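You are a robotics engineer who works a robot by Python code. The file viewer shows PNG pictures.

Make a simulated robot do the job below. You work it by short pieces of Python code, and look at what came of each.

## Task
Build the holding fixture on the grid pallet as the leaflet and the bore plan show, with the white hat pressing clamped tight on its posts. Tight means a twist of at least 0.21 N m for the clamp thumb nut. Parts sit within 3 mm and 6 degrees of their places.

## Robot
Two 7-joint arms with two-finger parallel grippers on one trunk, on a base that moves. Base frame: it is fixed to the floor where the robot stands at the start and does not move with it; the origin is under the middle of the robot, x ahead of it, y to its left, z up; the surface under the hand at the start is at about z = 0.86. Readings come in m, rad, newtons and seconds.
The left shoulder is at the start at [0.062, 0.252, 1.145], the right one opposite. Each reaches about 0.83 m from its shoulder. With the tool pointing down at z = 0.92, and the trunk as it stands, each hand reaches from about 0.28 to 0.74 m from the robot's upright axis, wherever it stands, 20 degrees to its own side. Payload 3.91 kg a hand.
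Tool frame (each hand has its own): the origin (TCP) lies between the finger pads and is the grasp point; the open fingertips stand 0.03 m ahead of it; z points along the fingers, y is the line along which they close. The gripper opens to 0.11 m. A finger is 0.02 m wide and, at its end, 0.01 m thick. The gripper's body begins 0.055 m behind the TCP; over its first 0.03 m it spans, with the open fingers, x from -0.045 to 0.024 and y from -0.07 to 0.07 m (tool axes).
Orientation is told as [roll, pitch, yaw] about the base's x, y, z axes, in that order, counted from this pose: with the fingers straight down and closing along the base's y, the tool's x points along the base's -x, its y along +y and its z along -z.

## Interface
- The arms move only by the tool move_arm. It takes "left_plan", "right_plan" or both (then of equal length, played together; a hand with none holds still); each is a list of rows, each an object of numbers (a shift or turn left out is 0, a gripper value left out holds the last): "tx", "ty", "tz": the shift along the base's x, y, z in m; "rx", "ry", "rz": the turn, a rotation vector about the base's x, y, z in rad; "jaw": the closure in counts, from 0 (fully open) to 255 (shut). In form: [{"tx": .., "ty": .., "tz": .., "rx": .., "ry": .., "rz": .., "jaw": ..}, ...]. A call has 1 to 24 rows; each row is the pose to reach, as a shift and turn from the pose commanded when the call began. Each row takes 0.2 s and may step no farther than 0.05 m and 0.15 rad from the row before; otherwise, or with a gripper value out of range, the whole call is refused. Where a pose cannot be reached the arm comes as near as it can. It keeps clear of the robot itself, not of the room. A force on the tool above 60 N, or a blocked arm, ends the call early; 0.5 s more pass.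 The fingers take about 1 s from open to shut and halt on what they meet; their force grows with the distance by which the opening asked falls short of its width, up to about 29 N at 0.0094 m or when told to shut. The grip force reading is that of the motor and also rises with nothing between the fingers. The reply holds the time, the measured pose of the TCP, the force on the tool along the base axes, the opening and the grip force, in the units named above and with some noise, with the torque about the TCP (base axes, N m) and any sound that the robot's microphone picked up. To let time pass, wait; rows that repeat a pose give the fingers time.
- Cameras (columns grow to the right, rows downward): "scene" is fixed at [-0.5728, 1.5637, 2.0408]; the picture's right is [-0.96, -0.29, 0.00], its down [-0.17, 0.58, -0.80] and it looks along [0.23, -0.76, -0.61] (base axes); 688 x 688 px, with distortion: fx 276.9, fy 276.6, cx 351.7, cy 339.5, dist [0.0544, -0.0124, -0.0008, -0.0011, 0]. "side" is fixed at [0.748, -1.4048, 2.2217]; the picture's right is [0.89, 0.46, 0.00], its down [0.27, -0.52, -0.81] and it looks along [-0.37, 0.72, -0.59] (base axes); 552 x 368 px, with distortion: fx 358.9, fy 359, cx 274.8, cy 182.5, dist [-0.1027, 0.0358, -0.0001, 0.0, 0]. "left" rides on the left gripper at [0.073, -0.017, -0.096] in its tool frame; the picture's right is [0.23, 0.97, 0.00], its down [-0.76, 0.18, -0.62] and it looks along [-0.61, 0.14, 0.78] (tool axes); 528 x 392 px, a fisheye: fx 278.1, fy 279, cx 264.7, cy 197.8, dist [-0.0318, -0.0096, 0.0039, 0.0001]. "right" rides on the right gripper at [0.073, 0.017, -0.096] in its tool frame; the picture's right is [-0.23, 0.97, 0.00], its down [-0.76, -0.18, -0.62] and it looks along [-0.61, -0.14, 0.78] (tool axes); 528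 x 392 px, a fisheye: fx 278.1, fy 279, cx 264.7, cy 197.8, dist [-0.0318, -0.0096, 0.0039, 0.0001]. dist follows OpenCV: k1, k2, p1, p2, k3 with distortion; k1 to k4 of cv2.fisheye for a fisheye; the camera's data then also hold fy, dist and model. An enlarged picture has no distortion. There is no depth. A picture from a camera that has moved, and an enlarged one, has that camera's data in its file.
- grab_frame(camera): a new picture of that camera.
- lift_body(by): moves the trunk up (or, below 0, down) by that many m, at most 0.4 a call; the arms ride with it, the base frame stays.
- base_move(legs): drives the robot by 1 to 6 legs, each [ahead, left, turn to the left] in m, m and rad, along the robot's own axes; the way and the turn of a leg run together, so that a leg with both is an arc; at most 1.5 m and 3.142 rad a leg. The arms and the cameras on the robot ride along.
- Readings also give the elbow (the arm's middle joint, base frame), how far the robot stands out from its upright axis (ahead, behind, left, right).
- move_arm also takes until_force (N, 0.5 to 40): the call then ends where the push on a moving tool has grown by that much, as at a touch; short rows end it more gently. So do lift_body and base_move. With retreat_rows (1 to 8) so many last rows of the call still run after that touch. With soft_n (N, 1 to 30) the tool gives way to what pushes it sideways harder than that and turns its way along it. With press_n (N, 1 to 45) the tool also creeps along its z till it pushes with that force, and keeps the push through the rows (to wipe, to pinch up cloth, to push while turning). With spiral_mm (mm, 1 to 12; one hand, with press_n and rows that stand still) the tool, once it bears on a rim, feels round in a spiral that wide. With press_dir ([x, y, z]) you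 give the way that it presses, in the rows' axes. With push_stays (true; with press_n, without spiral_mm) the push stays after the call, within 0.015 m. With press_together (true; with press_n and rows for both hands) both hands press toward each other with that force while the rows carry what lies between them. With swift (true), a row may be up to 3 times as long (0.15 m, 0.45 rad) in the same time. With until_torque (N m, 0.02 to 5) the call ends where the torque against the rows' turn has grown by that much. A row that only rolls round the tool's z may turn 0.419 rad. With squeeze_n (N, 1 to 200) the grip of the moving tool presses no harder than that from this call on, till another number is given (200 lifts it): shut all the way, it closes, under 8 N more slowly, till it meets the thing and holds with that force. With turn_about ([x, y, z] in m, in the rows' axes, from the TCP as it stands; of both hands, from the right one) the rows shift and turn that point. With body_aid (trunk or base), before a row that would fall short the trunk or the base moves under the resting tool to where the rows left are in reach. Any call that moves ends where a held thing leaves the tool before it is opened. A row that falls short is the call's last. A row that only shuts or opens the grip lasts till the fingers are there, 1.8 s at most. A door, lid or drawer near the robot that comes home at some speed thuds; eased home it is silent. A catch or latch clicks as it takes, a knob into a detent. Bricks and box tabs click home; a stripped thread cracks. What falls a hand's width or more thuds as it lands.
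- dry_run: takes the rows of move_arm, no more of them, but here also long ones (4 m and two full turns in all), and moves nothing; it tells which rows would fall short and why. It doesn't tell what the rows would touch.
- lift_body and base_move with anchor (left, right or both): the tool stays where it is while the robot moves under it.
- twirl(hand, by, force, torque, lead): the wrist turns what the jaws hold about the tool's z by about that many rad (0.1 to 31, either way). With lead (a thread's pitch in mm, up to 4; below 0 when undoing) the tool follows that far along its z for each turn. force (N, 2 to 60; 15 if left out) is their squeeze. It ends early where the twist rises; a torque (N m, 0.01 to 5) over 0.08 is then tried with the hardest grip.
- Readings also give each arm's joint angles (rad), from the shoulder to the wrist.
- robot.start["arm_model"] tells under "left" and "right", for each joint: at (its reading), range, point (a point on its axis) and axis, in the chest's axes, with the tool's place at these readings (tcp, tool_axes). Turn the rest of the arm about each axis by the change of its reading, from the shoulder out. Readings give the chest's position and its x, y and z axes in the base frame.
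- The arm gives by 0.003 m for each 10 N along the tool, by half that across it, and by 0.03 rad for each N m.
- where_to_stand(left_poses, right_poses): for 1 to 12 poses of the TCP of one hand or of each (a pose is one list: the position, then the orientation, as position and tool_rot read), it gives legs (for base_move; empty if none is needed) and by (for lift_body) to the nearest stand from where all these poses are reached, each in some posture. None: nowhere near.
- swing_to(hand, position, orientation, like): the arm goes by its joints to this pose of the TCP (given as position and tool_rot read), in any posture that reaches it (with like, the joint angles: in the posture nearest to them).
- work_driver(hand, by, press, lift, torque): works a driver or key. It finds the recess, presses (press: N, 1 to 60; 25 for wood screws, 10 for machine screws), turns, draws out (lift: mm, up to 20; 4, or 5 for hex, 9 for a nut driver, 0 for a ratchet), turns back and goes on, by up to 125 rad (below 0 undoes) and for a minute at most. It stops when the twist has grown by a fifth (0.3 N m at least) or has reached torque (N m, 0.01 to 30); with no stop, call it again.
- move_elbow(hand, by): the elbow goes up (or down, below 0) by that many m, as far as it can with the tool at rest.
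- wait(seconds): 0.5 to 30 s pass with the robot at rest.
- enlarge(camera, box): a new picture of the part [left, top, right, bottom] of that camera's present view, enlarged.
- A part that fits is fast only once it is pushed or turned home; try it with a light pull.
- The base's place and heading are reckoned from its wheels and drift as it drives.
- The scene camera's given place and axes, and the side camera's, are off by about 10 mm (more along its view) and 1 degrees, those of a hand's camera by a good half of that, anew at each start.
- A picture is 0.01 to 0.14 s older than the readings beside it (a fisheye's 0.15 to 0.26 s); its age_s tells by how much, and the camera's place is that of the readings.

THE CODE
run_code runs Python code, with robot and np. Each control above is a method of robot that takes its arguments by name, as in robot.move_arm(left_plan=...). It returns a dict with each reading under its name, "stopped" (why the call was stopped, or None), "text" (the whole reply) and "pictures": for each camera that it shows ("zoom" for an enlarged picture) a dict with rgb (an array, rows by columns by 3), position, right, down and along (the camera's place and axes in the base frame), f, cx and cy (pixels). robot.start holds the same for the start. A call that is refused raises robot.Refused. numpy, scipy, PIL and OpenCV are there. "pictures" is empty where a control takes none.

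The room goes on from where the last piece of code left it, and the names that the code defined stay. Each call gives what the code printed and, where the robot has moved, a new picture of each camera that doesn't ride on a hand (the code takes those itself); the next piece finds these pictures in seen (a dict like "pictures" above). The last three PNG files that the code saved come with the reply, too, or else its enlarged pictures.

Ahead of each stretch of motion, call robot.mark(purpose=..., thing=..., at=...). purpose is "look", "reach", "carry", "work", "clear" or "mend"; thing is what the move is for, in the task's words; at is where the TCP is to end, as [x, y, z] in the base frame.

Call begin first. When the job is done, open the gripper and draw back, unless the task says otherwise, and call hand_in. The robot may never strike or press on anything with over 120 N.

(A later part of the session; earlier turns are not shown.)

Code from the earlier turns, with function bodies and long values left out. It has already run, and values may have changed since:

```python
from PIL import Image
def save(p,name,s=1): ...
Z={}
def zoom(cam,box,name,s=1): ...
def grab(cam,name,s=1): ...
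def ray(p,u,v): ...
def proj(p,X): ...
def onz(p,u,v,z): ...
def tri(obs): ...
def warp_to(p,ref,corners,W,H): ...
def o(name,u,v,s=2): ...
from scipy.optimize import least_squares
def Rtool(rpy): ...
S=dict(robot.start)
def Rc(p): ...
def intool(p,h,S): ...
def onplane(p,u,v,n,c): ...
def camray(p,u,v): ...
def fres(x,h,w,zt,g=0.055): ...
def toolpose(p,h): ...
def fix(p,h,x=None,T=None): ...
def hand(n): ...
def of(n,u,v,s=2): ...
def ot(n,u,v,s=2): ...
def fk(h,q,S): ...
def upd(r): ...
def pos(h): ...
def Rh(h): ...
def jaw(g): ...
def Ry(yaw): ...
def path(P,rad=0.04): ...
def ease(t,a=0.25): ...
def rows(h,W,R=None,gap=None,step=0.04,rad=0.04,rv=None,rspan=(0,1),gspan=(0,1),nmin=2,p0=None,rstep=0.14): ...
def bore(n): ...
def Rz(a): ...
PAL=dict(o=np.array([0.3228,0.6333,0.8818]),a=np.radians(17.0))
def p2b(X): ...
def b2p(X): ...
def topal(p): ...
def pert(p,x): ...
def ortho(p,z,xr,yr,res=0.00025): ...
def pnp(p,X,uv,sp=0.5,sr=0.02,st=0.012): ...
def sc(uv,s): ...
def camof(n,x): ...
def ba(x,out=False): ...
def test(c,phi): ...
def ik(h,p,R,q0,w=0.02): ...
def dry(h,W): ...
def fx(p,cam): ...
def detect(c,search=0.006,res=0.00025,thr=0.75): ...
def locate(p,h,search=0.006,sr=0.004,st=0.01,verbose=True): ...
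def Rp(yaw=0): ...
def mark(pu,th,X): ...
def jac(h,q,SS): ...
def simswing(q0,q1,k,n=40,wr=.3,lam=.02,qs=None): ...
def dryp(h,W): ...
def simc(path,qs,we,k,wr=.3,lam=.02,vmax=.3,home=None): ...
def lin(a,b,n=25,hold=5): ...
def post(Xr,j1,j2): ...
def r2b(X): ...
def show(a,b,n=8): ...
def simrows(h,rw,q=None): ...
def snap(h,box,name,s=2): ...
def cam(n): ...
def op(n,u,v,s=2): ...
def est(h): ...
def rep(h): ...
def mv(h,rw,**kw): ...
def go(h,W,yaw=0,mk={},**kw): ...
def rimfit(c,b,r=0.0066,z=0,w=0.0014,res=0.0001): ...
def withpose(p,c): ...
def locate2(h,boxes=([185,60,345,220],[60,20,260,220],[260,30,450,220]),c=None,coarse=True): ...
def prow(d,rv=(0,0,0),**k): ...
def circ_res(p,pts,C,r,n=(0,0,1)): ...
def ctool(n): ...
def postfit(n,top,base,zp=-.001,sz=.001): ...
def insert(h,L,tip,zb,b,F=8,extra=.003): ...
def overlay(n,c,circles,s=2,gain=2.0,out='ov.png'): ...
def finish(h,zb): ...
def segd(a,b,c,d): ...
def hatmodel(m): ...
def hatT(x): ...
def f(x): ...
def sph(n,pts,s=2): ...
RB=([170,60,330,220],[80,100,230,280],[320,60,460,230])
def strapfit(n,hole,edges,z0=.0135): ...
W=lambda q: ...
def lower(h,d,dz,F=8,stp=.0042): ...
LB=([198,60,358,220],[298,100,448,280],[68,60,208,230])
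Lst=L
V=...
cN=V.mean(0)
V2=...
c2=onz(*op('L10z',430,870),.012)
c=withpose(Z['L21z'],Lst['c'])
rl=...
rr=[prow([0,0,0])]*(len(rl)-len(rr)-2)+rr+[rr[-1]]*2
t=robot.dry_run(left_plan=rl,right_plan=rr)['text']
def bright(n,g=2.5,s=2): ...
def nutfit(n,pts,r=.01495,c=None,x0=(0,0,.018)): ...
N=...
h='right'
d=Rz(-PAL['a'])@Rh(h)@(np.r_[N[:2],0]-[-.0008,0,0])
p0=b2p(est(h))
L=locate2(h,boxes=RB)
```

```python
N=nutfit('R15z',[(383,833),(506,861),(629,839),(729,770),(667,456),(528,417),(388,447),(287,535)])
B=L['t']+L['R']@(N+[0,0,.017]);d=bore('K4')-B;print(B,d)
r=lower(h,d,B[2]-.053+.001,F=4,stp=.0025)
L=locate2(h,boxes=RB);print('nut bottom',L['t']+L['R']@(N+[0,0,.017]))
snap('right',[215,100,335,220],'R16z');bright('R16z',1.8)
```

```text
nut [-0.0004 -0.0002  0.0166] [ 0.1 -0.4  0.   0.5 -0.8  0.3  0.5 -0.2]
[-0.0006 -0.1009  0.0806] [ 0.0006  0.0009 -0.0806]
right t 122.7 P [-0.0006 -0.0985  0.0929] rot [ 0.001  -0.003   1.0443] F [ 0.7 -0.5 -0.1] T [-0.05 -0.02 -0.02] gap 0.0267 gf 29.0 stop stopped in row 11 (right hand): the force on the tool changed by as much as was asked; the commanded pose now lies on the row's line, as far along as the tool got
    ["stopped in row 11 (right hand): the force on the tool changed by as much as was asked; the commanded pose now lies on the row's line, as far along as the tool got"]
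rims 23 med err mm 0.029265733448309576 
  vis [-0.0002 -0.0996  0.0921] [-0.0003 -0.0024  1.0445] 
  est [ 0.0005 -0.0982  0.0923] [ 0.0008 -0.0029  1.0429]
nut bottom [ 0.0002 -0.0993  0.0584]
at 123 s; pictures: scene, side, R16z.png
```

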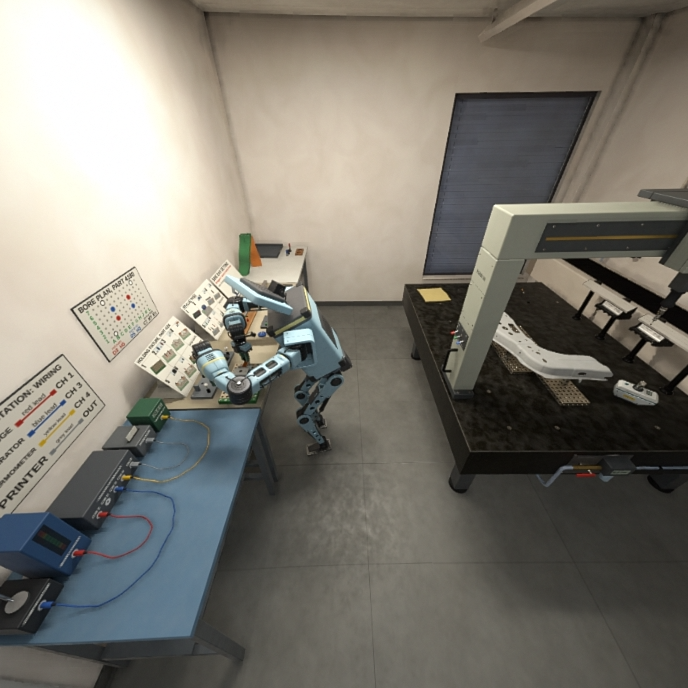

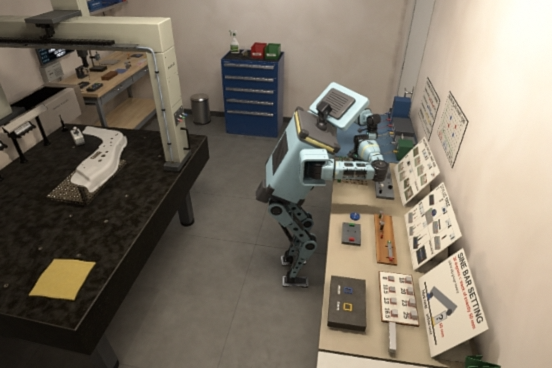

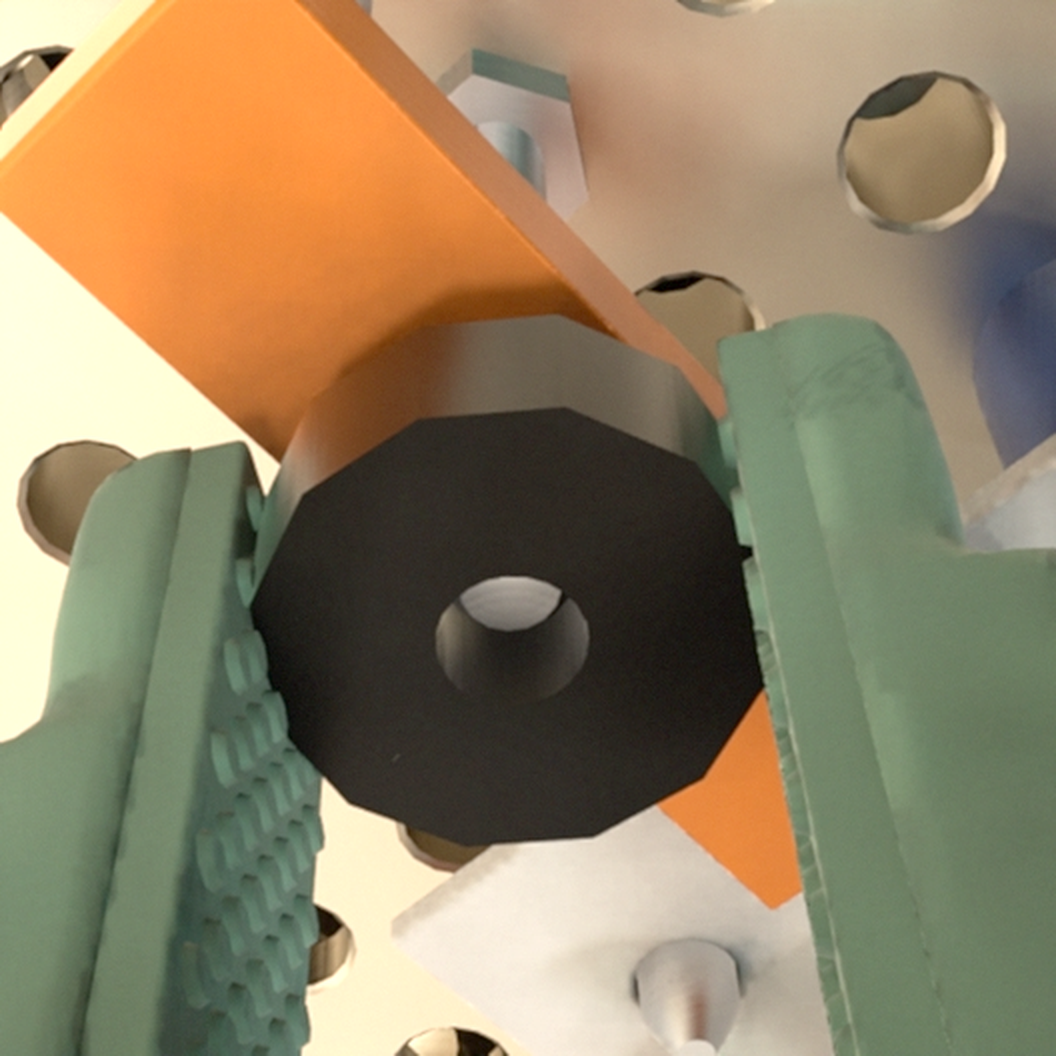

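```python
c=withpose(Z['R16z'],L['c'])
Nw=nutfit('R16z',[(351,803),(463,845),(594,837),(704,778),(697,464),(566,407),(418,420),(303,494)],c=c,x0=(0,-.1,.075));print(L['t'])
mark('work','clamp thumb nut',[0,-.1,.087])
r=upd(robot.twirl(hand='right',by=6.3,force=15,torque=0.3,lead=1.25));print(r['text']);rep(h)
L=locate2(h,boxes=RB)
snap('right',[215,100,335,220],'R17z');bright('R17z',1.8)
```

```text
nut [-0.0001 -0.0999  0.0749] [-0.4 -0.1  0.2  0.3 -0.4  0.  -0.   0.4]
[-0.0002 -0.0996  0.0921]
time: 139.8
left_position: [0.3688, 0.7682, 1.0196]
left_tool_rot: [0.004, 0.003, 0.383]
left_wrist_force: [-0.8, 0.0, -0.3]
left_mean force: [-0.08, -0.08, 0.39]
left_ft_torque: [0.01, 0.0, -0.02]
left_finger_gap: 0.044
left_gripper_force: 0.1
left_joint angles: [1.993, 0.794, -1.351, 1.861, 1.611, -1.773, 0.951]
left_elbow: [0.0995, 0.9053, 1.1487]
right_position: [0.3535, 0.5385, 0.974]
right_tool_rot: [0.002, -0.01, 1.316]
right_wrist_force: [0.0, -0.6, 0.1]
right_mean force: [-0.34, -0.26, 0.44]
right_ft_torque: [-0.01, 0.0, -0.01]
right_finger_gap: 0.0423
right_gripper_force: 0.0
right_joint angles: [1.798, 0.145, -1.314, 1.953, 1.435, -1.85, 0.942]
right_elbow: [0.5187, 0.289, 1.0813]
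trunk travel left (down, up): [-0.41, 0.105]
robot x, y, heading: [0.0481, 0.341, 0.501]
stands out: [0.537, 0.287, 0.54, 0.339]
chest position: [0.0857, 0.3612, 1.1552]
chest axes: [[0.7897, 0.4331, -0.4345], [-0.4809, 0.8768, 0.0], [0.381, 0.2089, 0.9007]]
fingers rolled: 6.301
strokes: 4
right t 139.8 P [-0.0006 -0.0992  0.0925] rot [ 0.002  -0.01    1.0193] F [-0.2 -0.6  0.1] T [-0.01  0.   -0.01] gap 0.0423 gf 0.0 stop None
rims 25 med err mm 0.03098612133347126 
  vis [-0.0009 -0.1007  0.0913] [-0.0009 -0.0115  1.021 ] 
  est [-0.0004 -0.0997  0.0926] [ 0.0018 -0.0106  1.0196]
at 140 s; pictures: scene, side, R17z.png
```

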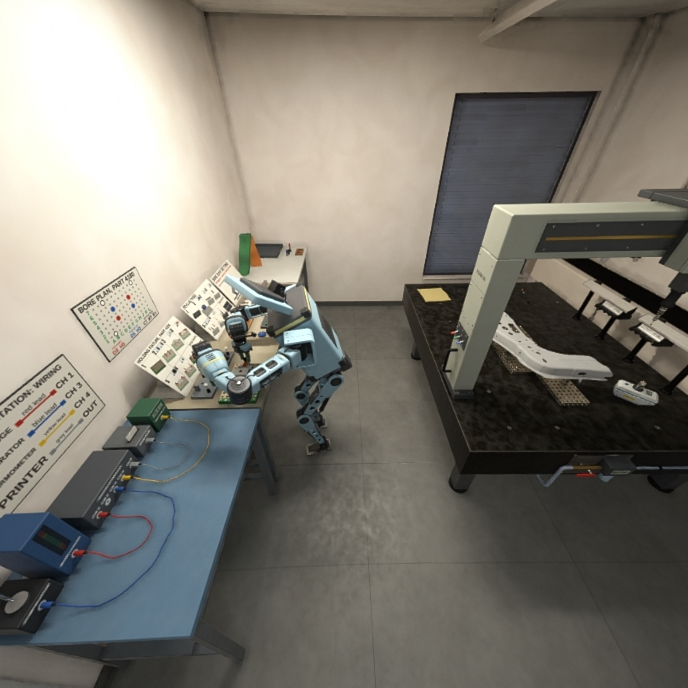

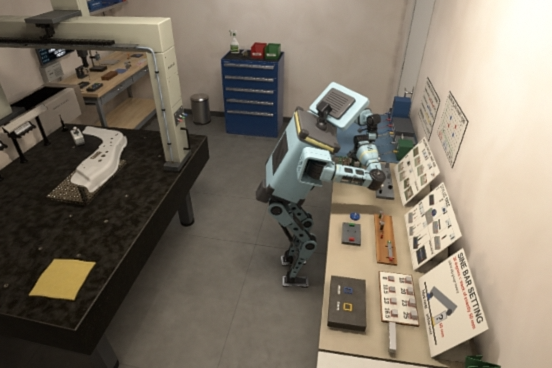

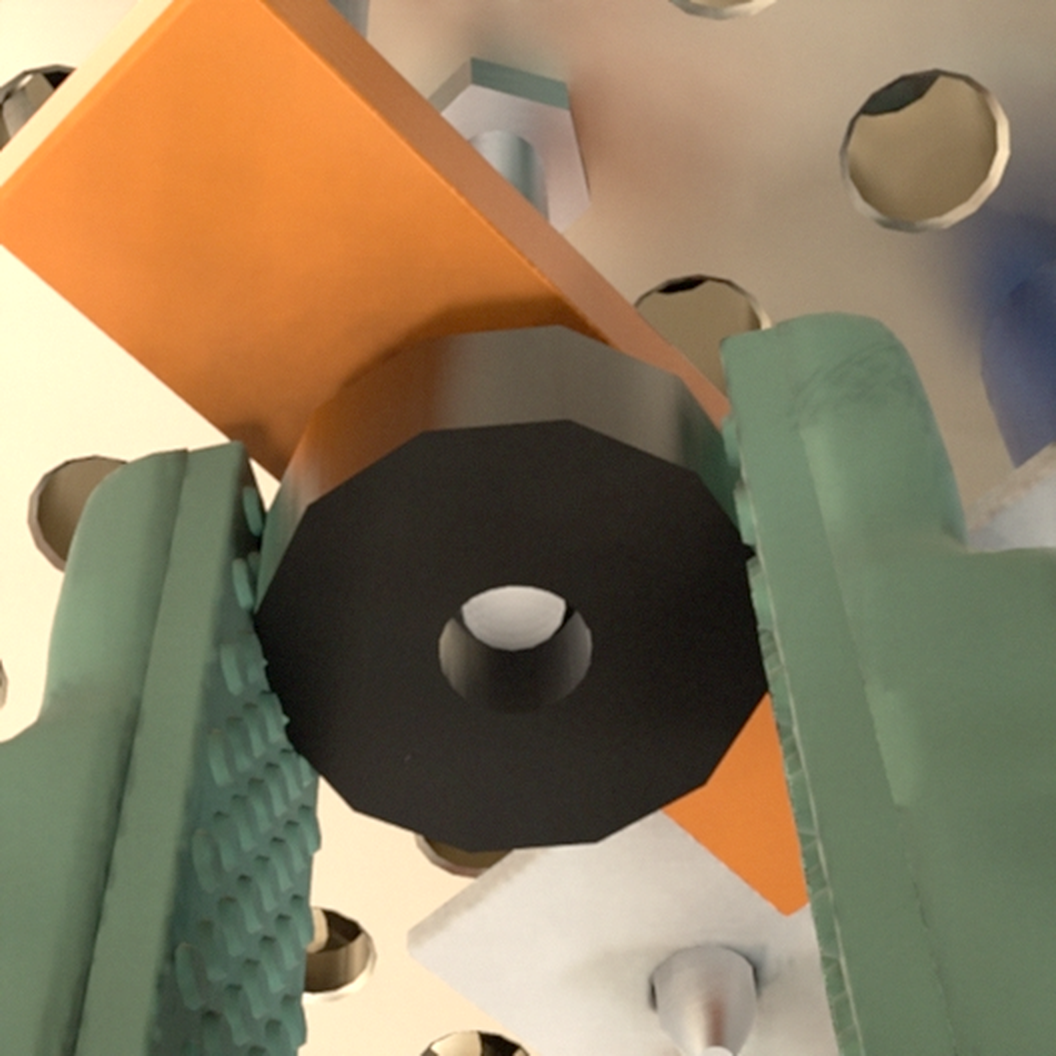

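```python
c=withpose(Z['R17z'],L['c'])
Nw=nutfit('R17z',[(355,810),(468,851),(598,843),(708,784),(701,475),(570,419),(423,432),(308,506)],c=c,x0=(0,-.1,.075))
print(onplane(c,*sc((515,650),2),[0,1,0],-.1))
zoom('side',[320,130,410,200],'sv',1.6)
```

```text
nut [-0.0003 -0.1001  0.0739] [ 0.  -0.3  0.1  0.3 -0.2 -0.  -0.   0.2]
[-0.0001 -0.1     0.0735]
at 140 s; pictures: sv.png
```

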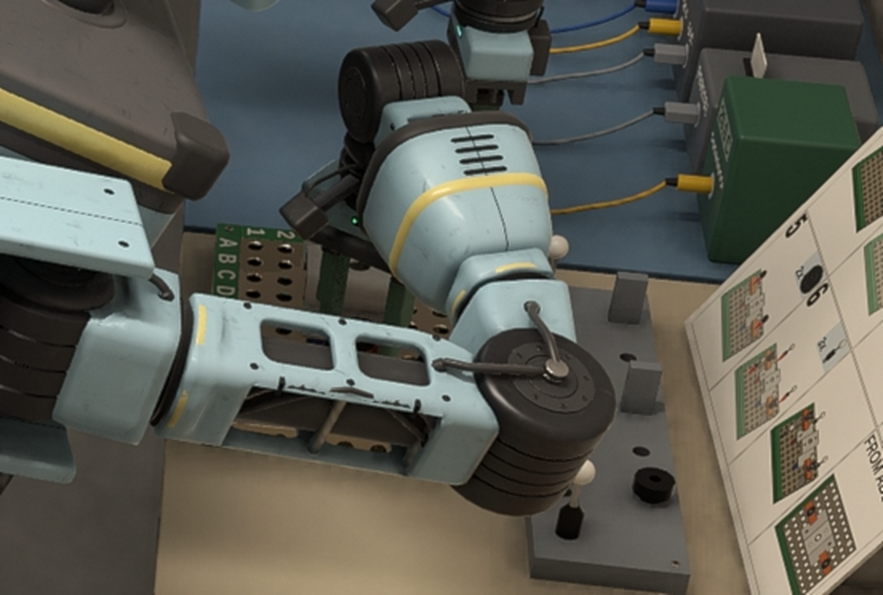

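```python
def tw(h,**k):
    r=upd(robot.twirl(hand=h,**k));rep(h)
    print([l for l in r['text'].split('\n') if not l.startswith(('time','left_','right_','trunk','robot x','stands','chest'))],S[h+'_joint angles'],S[h+'_elbow']);return r
r=tw('right',by=31,force=15,torque=0.3,lead=1.25)
L=locate2(h,boxes=RB)
snap('right',[215,100,335,220],'R18z');bright('R18z',1.8);snap('right',None,'R18')
```

```text
right t 190.5 P [-0.001  -0.1012  0.0894] rot [-0.005  -0.01    1.2643] F [-0.2 -0.   0.7] T [ 0.01 -0.   -0.02] gap 0.0428 gf 0.1 stop the twist at the wrist rose to the torque asked for
['fingers rolled: 19.234', 'strokes: 9', 'stopped: the twist at the wrist rose to the torque asked for'] [1.751, 0.136, -1.281, 1.958, 1.396, -1.897, 0.691] [0.5146, 0.2913, 1.065]
rims 19 med err mm 0.026566510736267954 
  vis [-0.0011 -0.1014  0.0879] [-0.0071 -0.0085  1.267 ] 
  est [-0.0003 -0.1007  0.0886] [-0.0049 -0.0094  1.2637]
at 191 s; pictures: scene, side, R18z.png, R18.png
```

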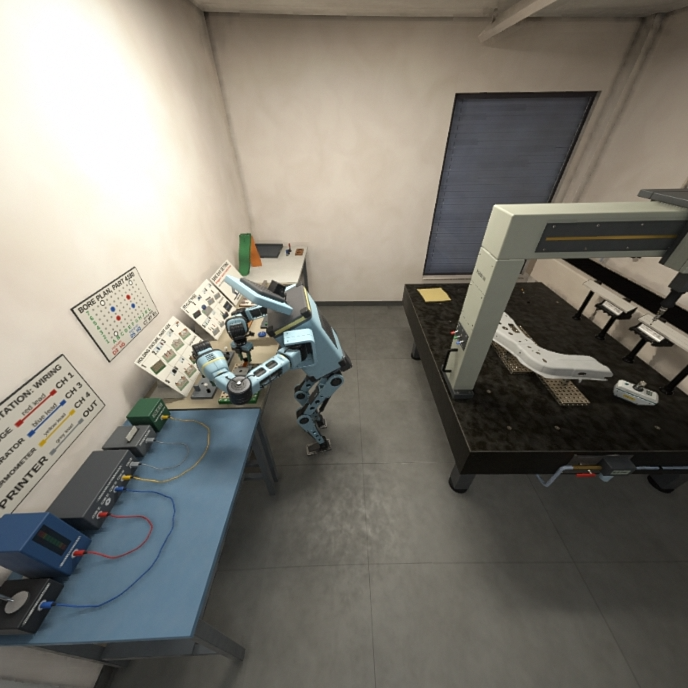

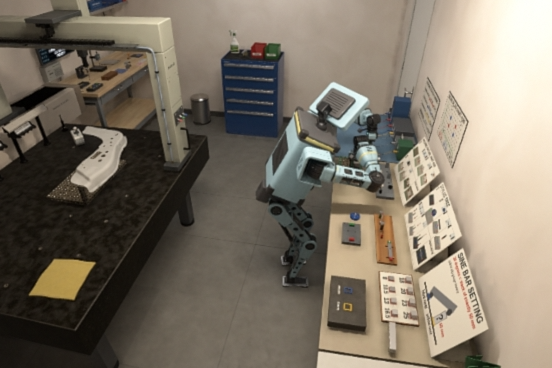

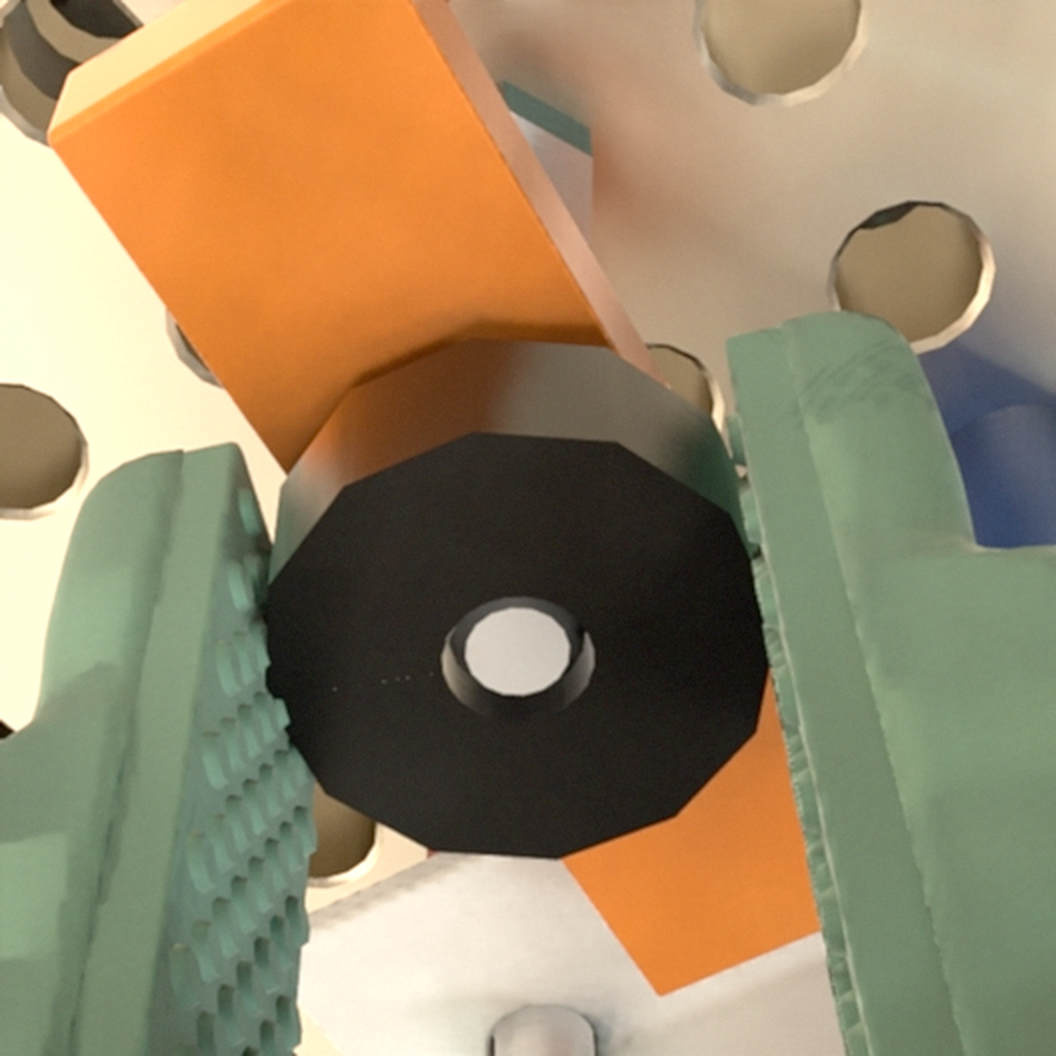

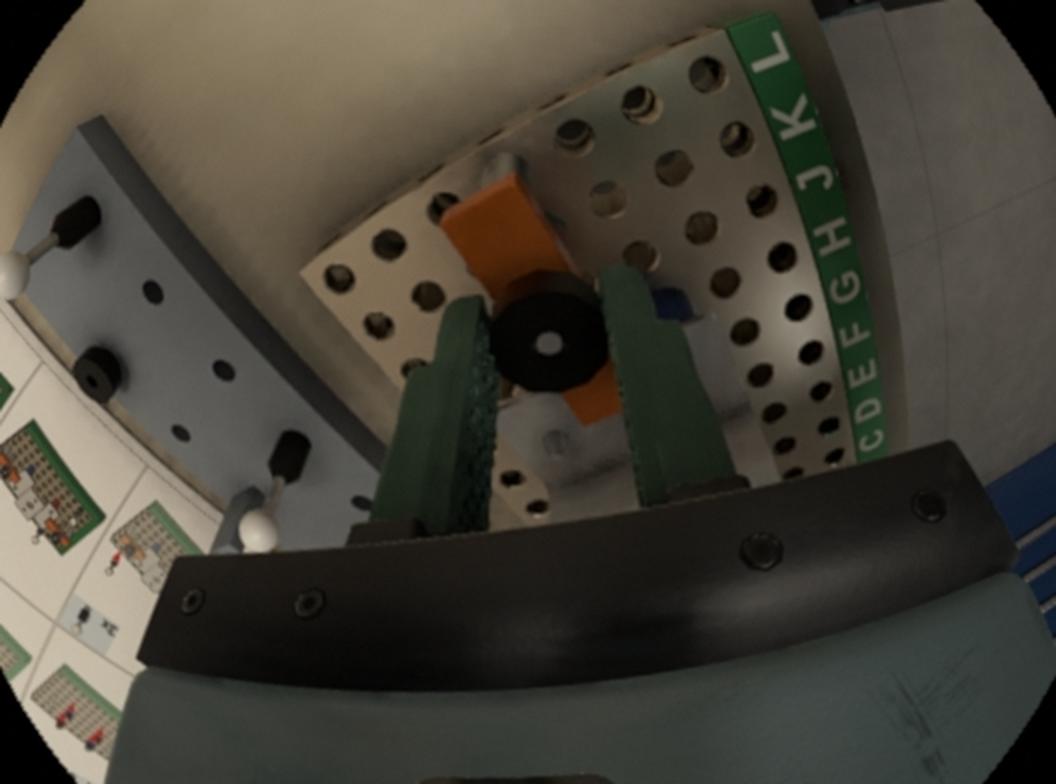

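```python
c=withpose(Z['R18z'],L['c'])
Nw=nutfit('R18z',[(325,795),(429,853),(560,859),(679,817),(756,733),(735,519),(619,442),(474,432),(345,486)],c=c,x0=(0,-.1,.07))
p0=b2p(est('right'))
rr=rows('right',[p2b(w) for w in([p0[0],p0[1],.14],[.10,-.365,.14])],Rp(0),gap=.036,p0=p2b(p0),rspan=(.2,1),gspan=(.5,.8),rad=.025)
G=[.2244,-.1703,.0305]
rl=rows('left',[p2b(w) for w in([G[0],G[1],.135],G)],Rp(np.radians(5.4)),p0=est('left'),rad=.035,step=.04)
n=len(rl)+7;rl=[prow([0,0,0])]*5+rl+[rl[-1]]*2;rr=rr+[rr[-1]]*(n-len(rr));print(n)
t=robot.dry_run(left_plan=rl,right_plan=rr)['text'];assert t.startswith('every'),t
def mind(rl,rr):
    tl=simrows('left',rl);tr=simrows('right',rr);D=[]
    for ql,qr in zip(tl,tr):
        _,pl,L_=fk('left',ql,S);_,pr,R_=fk('right',qr,S)
        D.append(min(segd(a,b,c_,d) for a,b in((L_[3],L_[5]),(L_[5],pl)) for c_,d in((R_[3],R_[5]),(R_[5],pr))))
    print('arm distance',np.round(D,2),tl[-1],tr[-1]);return min(D)
assert mind(rl,rr)>.2
mark('reach','clamp thumb nut',G)
r=upd(robot.move_arm(left_plan=rl,right_plan=rr));rep('left');rep('right')
snap('left',[200,105,320,225],'L22z');bright('L22z',1.8)
```

```text
nut [-0.0002 -0.1001  0.0704] [ 0.2  1.  -1.2  0.5 -0.5  0.4  0.5 -0.3 -0.5]
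21
arm distance [0.23 0.23 0.24 0.26 0.29 0.31 0.33 0.33 0.33 0.33 0.32 0.3  0.28 0.25 0.23 0.23 0.23 0.23 0.23 0.23 0.23] [ 1.9113 -0.2077 -1.5161  0.7962  1.4398 -1.5507  0.8915] [ 1.684   0.9308 -0.9405  2.1728  1.6041 -1.9753  1.3904]
left t 194.8 P [ 0.2246 -0.1707  0.0309] rot [0.002  0.     0.0973] F [-0.1  0.3 -0.2] T [ 0.01  0.01 -0.01] gap 0.044 gf 0.1 stop None
right t 194.8 P [ 0.0987 -0.3642  0.1401] rot [ 0.     -0.001   0.0103] F [-0.2  0.1 -0.3] T [ 0.01  0.01 -0.01] gap 0.0369 gf 0.0 stop None
at 195 s; pictures: scene, side, L22z.png
```

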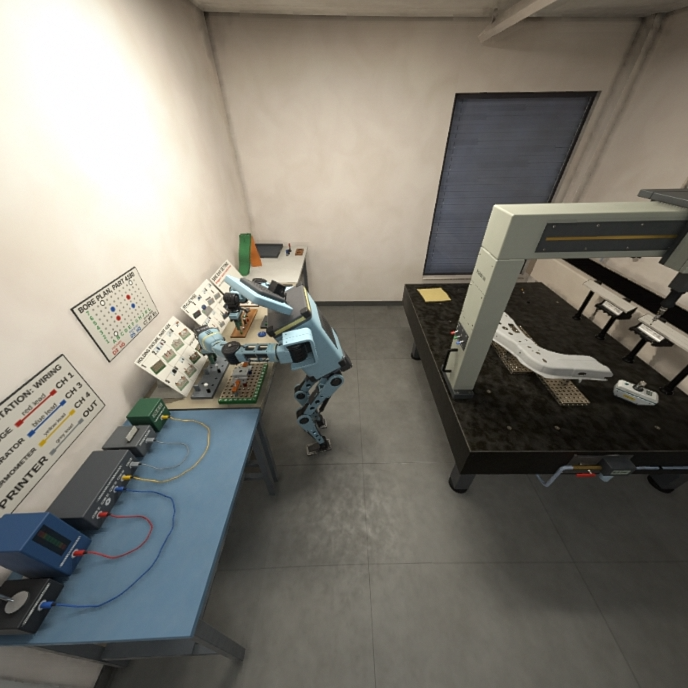

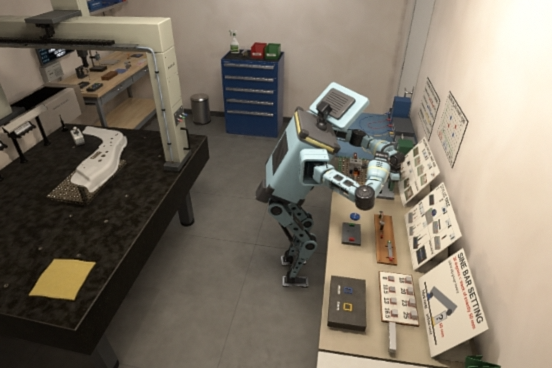

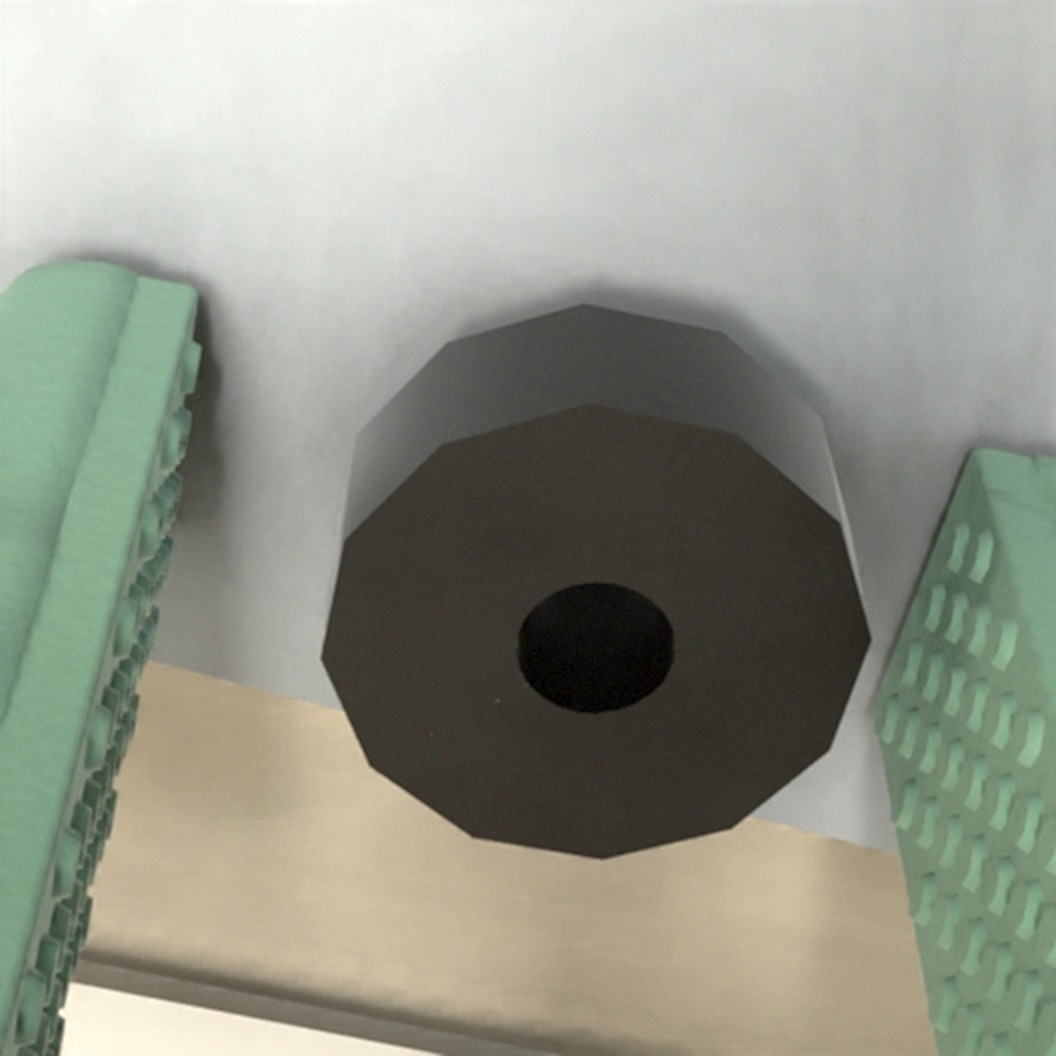

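```python
h='left'
N=nutfit('L22z',[(321,659),(368,766),(473,837),(604,859),(733,829),(831,749),(872,638),(839,520),(738,434),(588,404),(442,445),(345,541)])
d=Rz(-PAL['a'])@Rh(h)@(np.r_[N[:2],0]-[-.0008,0,0]);print(d);assert np.abs(d).max()<.004
r=mv(h,[prow([d[0],d[1],0],jaw=jaw(.038)),prow([d[0],d[1],0],jaw=jaw(.033)),prow([d[0],d[1],0],jaw=255)])
assert .026<S['left_finger_gap']<.031
mark('carry','clamp thumb nut',[0,.1,.093])
p0=b2p(est(h))
r=go(h,[[p0[0],p0[1],.135],[0,.1,.135],[0,.1,.114]],yaw=np.radians(-50),rad=.03,rspan=(.25,1),step=.044)
upd(robot.wait(seconds=.5))
L=locate2(h,boxes=LB);print(S['left_joint angles'])
snap('left',[200,105,320,225],'L23z');bright('L23z',1.8)
```

```text
nut [-0.0002  0.0021  0.017 ] [ 0.2  1.1 -0.4 -0.7  0.3 -0.1  0.   0.2  0.3 -0.1 -0.4 -0.4]
[-0.0008  0.002   0.    ]
left t 196.0 P [ 0.2235 -0.1699  0.0304] rot [-0.002   0.      0.0963] F [ 0.   0.8 -0.1] T [-0.01  0.    0.  ] gap 0.0279 gf 28.7 stop None
left t 199.3 P [-0.0005  0.102   0.1143] rot [ 0.     -0.003  -0.8717] F [ 0.3 -0.3 -0.5] T [ 0.01 -0.01 -0.01] gap 0.0279 gf 28.7 stop None
rims 22 med err mm 0.023261359705043644 
  vis [-0.0009  0.1013  0.1124] [ 0.0032 -0.0016 -0.8714] 
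  est [-0.0008  0.1012  0.1133] [ 0.0013 -0.001  -0.8708]
[1.915, 0.93, -1.312, 2.197, 1.618, -1.747, 0.187]
at 200 s; pictures: scene, side, L23z.png
```

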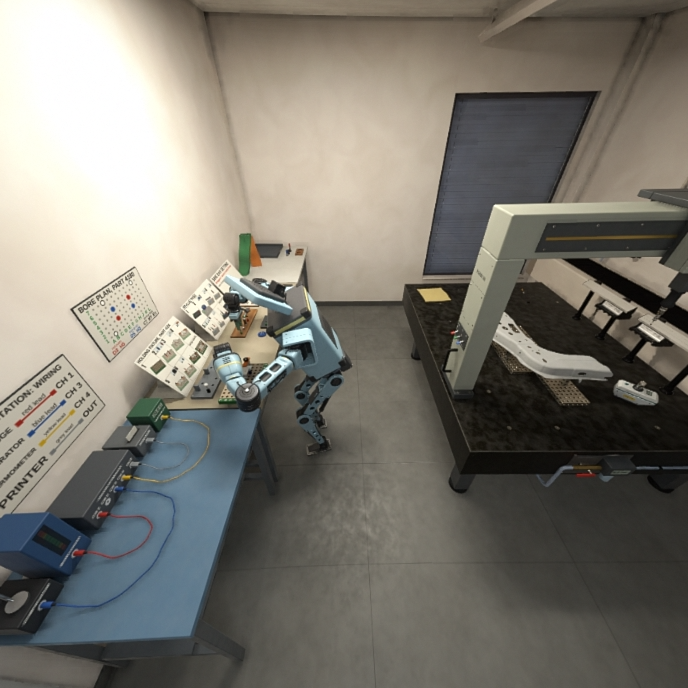

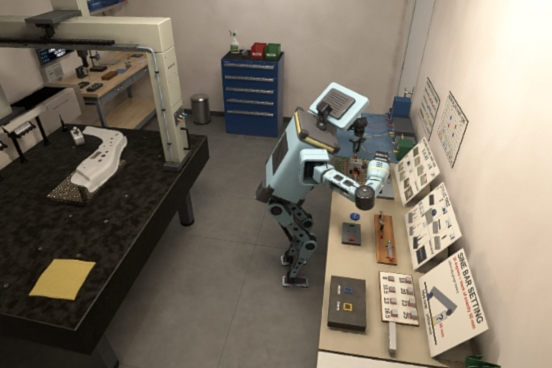

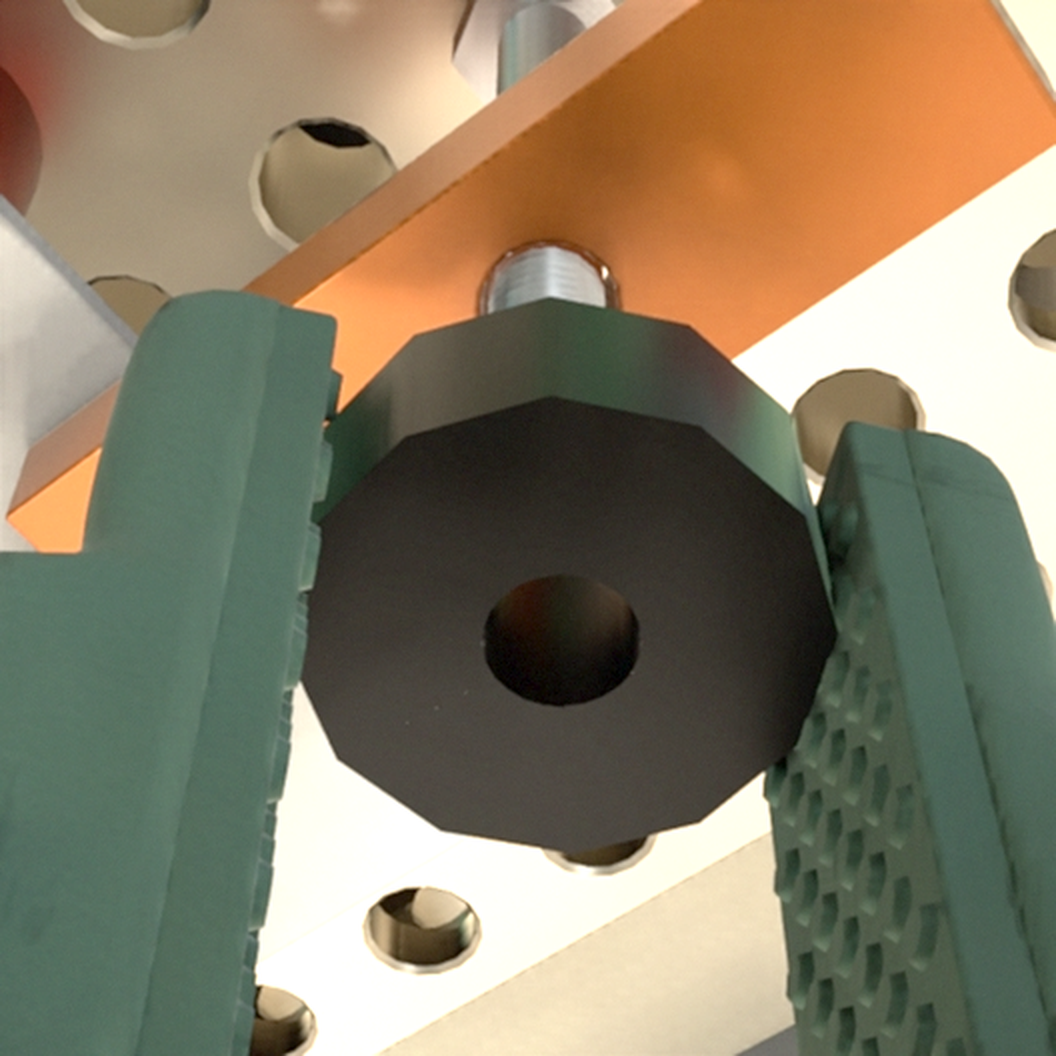

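```python
N=nutfit('L23z',[(335,758),(439,830),(569,852),(698,823),(803,513),(701,427),(553,396),(407,437)])
B=L['t']+L['R']@(N+[0,0,.017]);d=bore('B4')-B;print(B,d);assert np.abs(d[:2]).max()<.004
r=lower(h,d,B[2]-.053+.001,F=4,stp=.0025)
L=locate2(h,boxes=LB);B=L['t']+L['R']@(N+[0,0,.017]);print('nut bottom',B)
snap('left',[200,105,320,225],'L24z');bright('L24z',1.8,1)
assert abs(B[2]-.0584)<.002 and np.linalg.norm(B[:2]-bore('B4')[:2])<.0015
mark('work','clamp thumb nut',[0,.1,.088])
r=tw('left',by=31,force=15,torque=0.3,lead=1.25)
L=locate2(h,boxes=LB)
snap('left',[200,105,320,225],'L25z');bright('L25z',1.8);snap('left',None,'L25')
```

```text
nut [-0.0004  0.0002  0.0174] [ 0.7  0.1 -0.8  0.2  0.2  0.1  0.1 -0.7]
[-0.0004  0.1012  0.0781] [ 0.0004 -0.0012 -0.0781]
left t 202.4 P [-0.0002  0.0997  0.0934] rot [ 0.002  -0.001  -0.8717] F [ 0.4 -0.5 -0.1] T [ 0.02 -0.03 -0.01] gap 0.0273 gf 28.7 stop stopped in row 11 (left hand): the force on the tool changed by as much as was asked; the commanded pose now lies on the row's line, as far along as the tool got
    ["stopped in row 11 (left hand): the force on the tool changed by as much as was asked; the commanded pose now lies on the row's line, as far along as the tool got"]
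rims 21 med err mm 0.01804057078923921 
  vis [-0.0005  0.1001  0.0925] [ 0.003  -0.0015 -0.8708] 
  est [-0.0002  0.0999  0.0929] [ 0.0017 -0.0007 -0.8711]
nut bottom [0.0001 0.0999 0.0581]
left t 266.9 P [0.0001 0.0999 0.0887] rot [ 0.003  -0.005  -0.4107] F [-0.3 -0.5  0.1] T [-0.01 -0.04  0.01] gap 0.0427 gf 0.0 stop the twist at the wrist rose to the torque asked for
['fingers rolled: 25.569', 'strokes: 11', 'stopped: the twist at the wrist rose to the torque asked for'] [1.47, 0.805, -0.869, 2.204, 1.415, -2.011, 0.614] [0.0697, 0.8934, 1.0352]
rims 8 med err mm 0.016014681414260046 
  vis [-0.0011  0.1002  0.0883] [ 0.003  -0.0049 -0.4118] 
  est [-0.0008  0.1001  0.0887] [ 0.002  -0.004  -0.4107]
at 267 s; pictures: scene, side, L24z.png, L25z.png, L25.png
```

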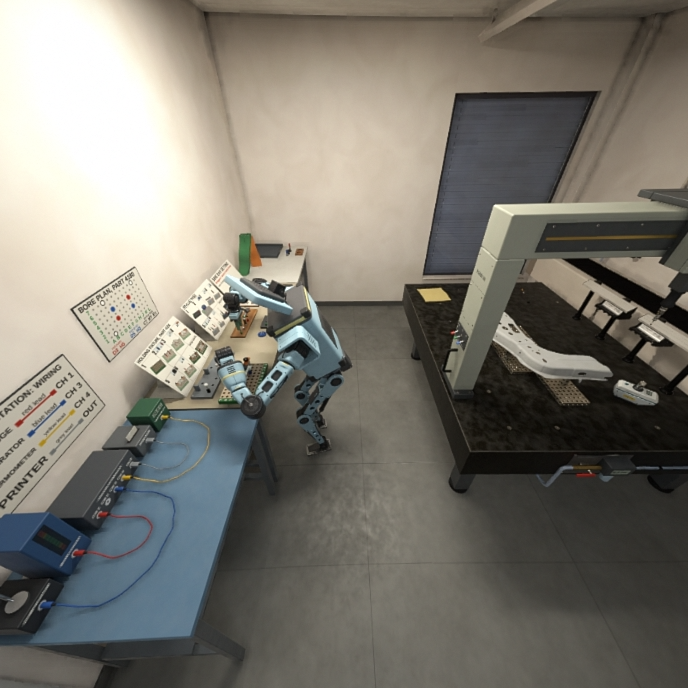

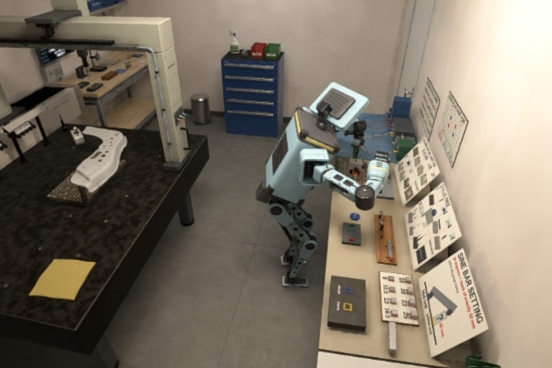

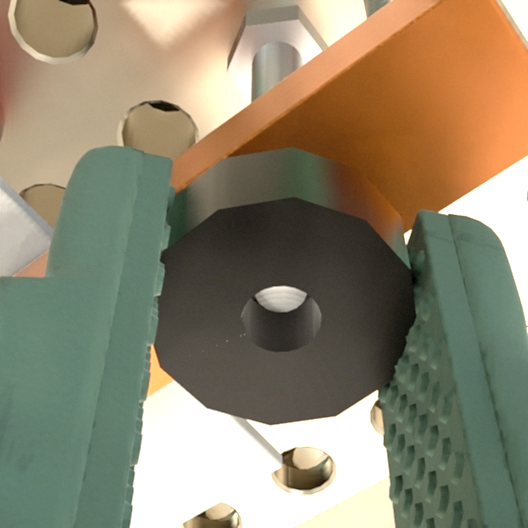

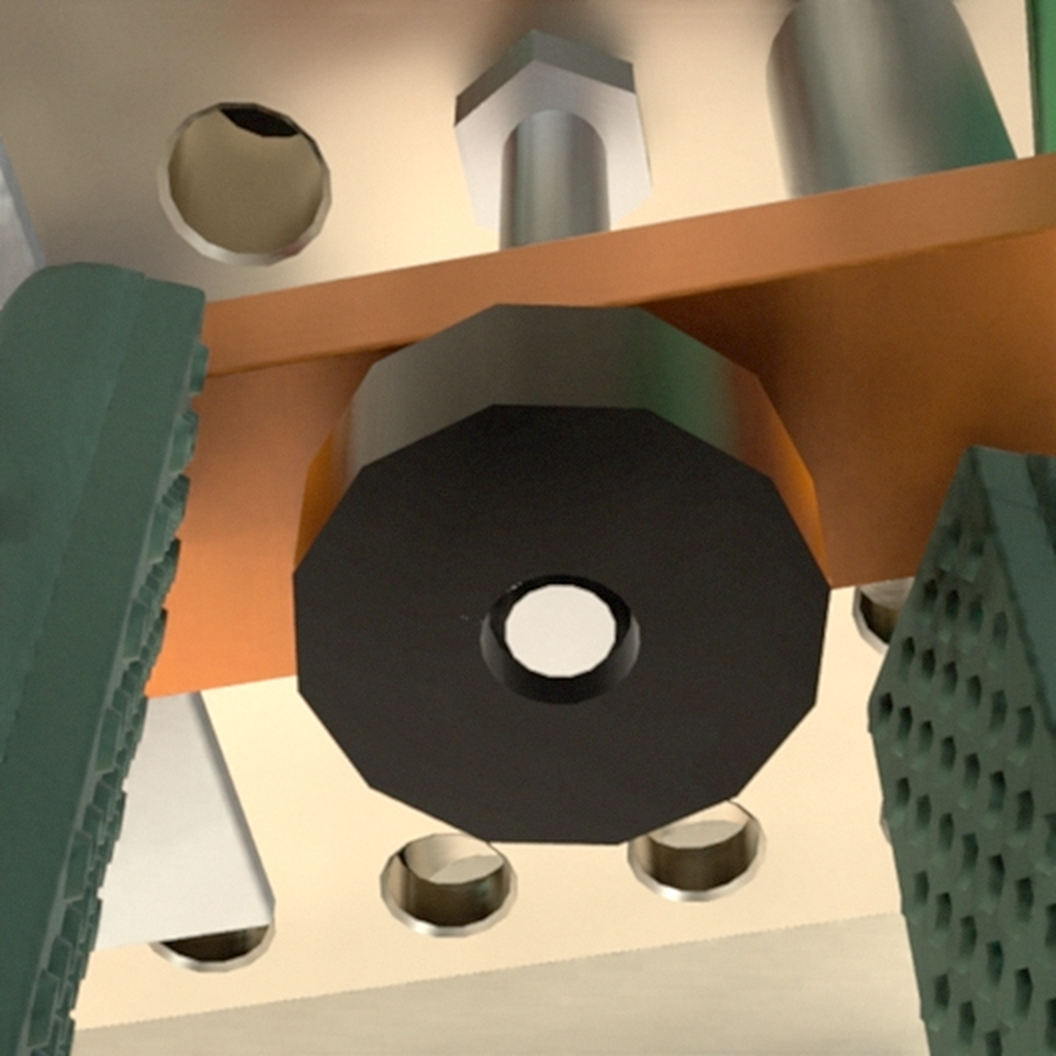

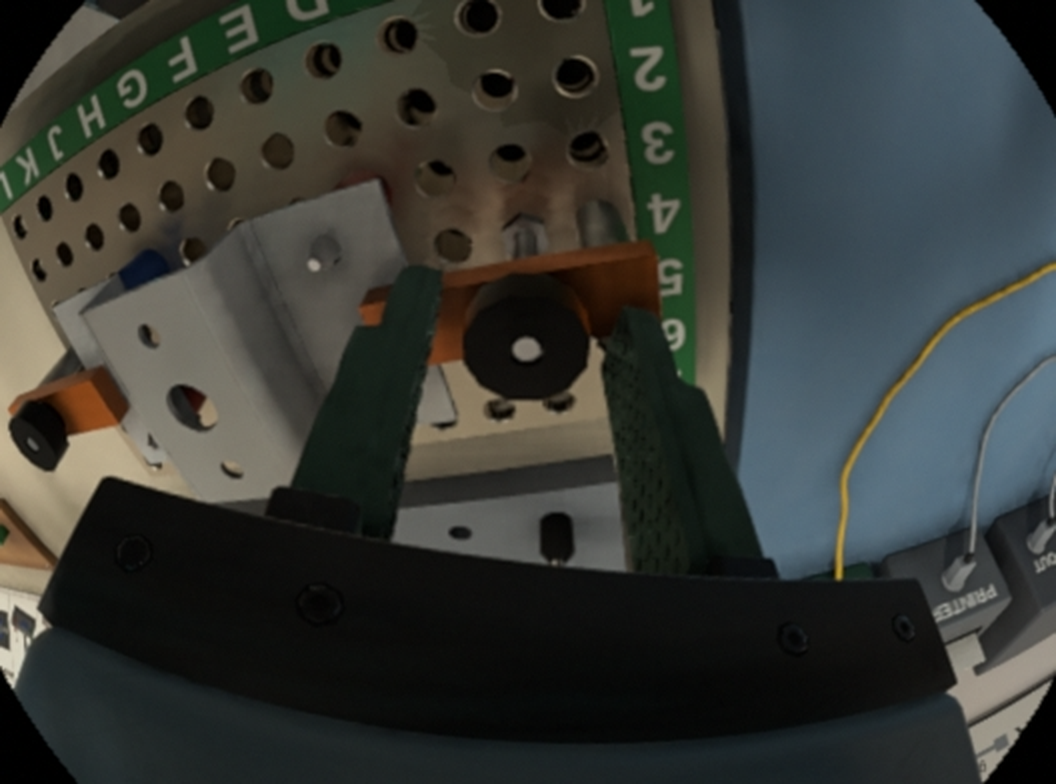

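```python
c=withpose(Z['L25z'],L['c'])
Nw=nutfit('L25z',[(294,573),(299,691),(370,787),(489,841),(620,845),(740,796),(818,704),(831,588),(770,477),(645,408),(495,404),(364,467)],c=c,x0=(0,.1,.07))
print(dryp('left',[[0,.1,.13],[.16,.086,.13],[.16,.086,.033],[.16,.086,.145],[-.075,.1,.145],[-.075,.1,.036]]))
p0=b2p(est('left'))
GL=[.160,.0862,.033];GR=[.1602,-.2262,.033]
rl=rows('left',[p2b(w) for w in([p0[0],p0[1],.13],[GL[0],GL[1],.13],GL)],Rp(0),gap=.036,p0=p2b(p0),rspan=(.2,.7),gspan=(.3,.5),rad=.025,step=.032)
rr=rows('right',[p2b(w) for w in([GR[0],GR[1],.135],GR)],Rp(0),p0=est('right'),rad=.028,step=.03)
n=max(len(rl),len(rr));rl=rl+[rl[-1]]*(n+1-len(rl));rr=[prow([0,0,0])]*(n-len(rr))+rr+[rr[-1]];print(n)
t=robot.dry_run(left_plan=rl,right_plan=rr)['text'];assert t.startswith('every'),t
mark('reach','tooling ball',GL)
r=upd(robot.move_arm(left_plan=rl,right_plan=rr));rep('left');rep('right');print(S['left_joint angles'])
snap('left',[175,100,355,280],'L26z');bright('L26z',1.5);snap('right',[185,100,365,280],'R19z');bright('R19z',1.5)
```

```text
nut [-0.0002  0.1002  0.0703] [ 0.2 -0.   0.1 -1.1  0.3  0.7  0.4 -0.7 -0.3 -0.   0.2  0.2]
every row is in reach
12
left t 269.7 P [0.1595 0.0861 0.0335] rot [0.     0.     0.0003] F [ 0.6 -0.1  0.2] T [ 0.   -0.03  0.  ] gap 0.0356 gf 0.2 stop None
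right t 269.7 P [ 0.1596 -0.2264  0.0346] rot [-0.004   0.002   0.0023] F [ 0.3 -0.6  0.3] T [0.05 0.   0.01] gap 0.0369 gf 0.0 stop None
[1.813, 0.567, -1.389, 1.527, 1.395, -1.632, 0.733]
at 270 s; pictures: scene, side, L26z.png, R19z.png
```

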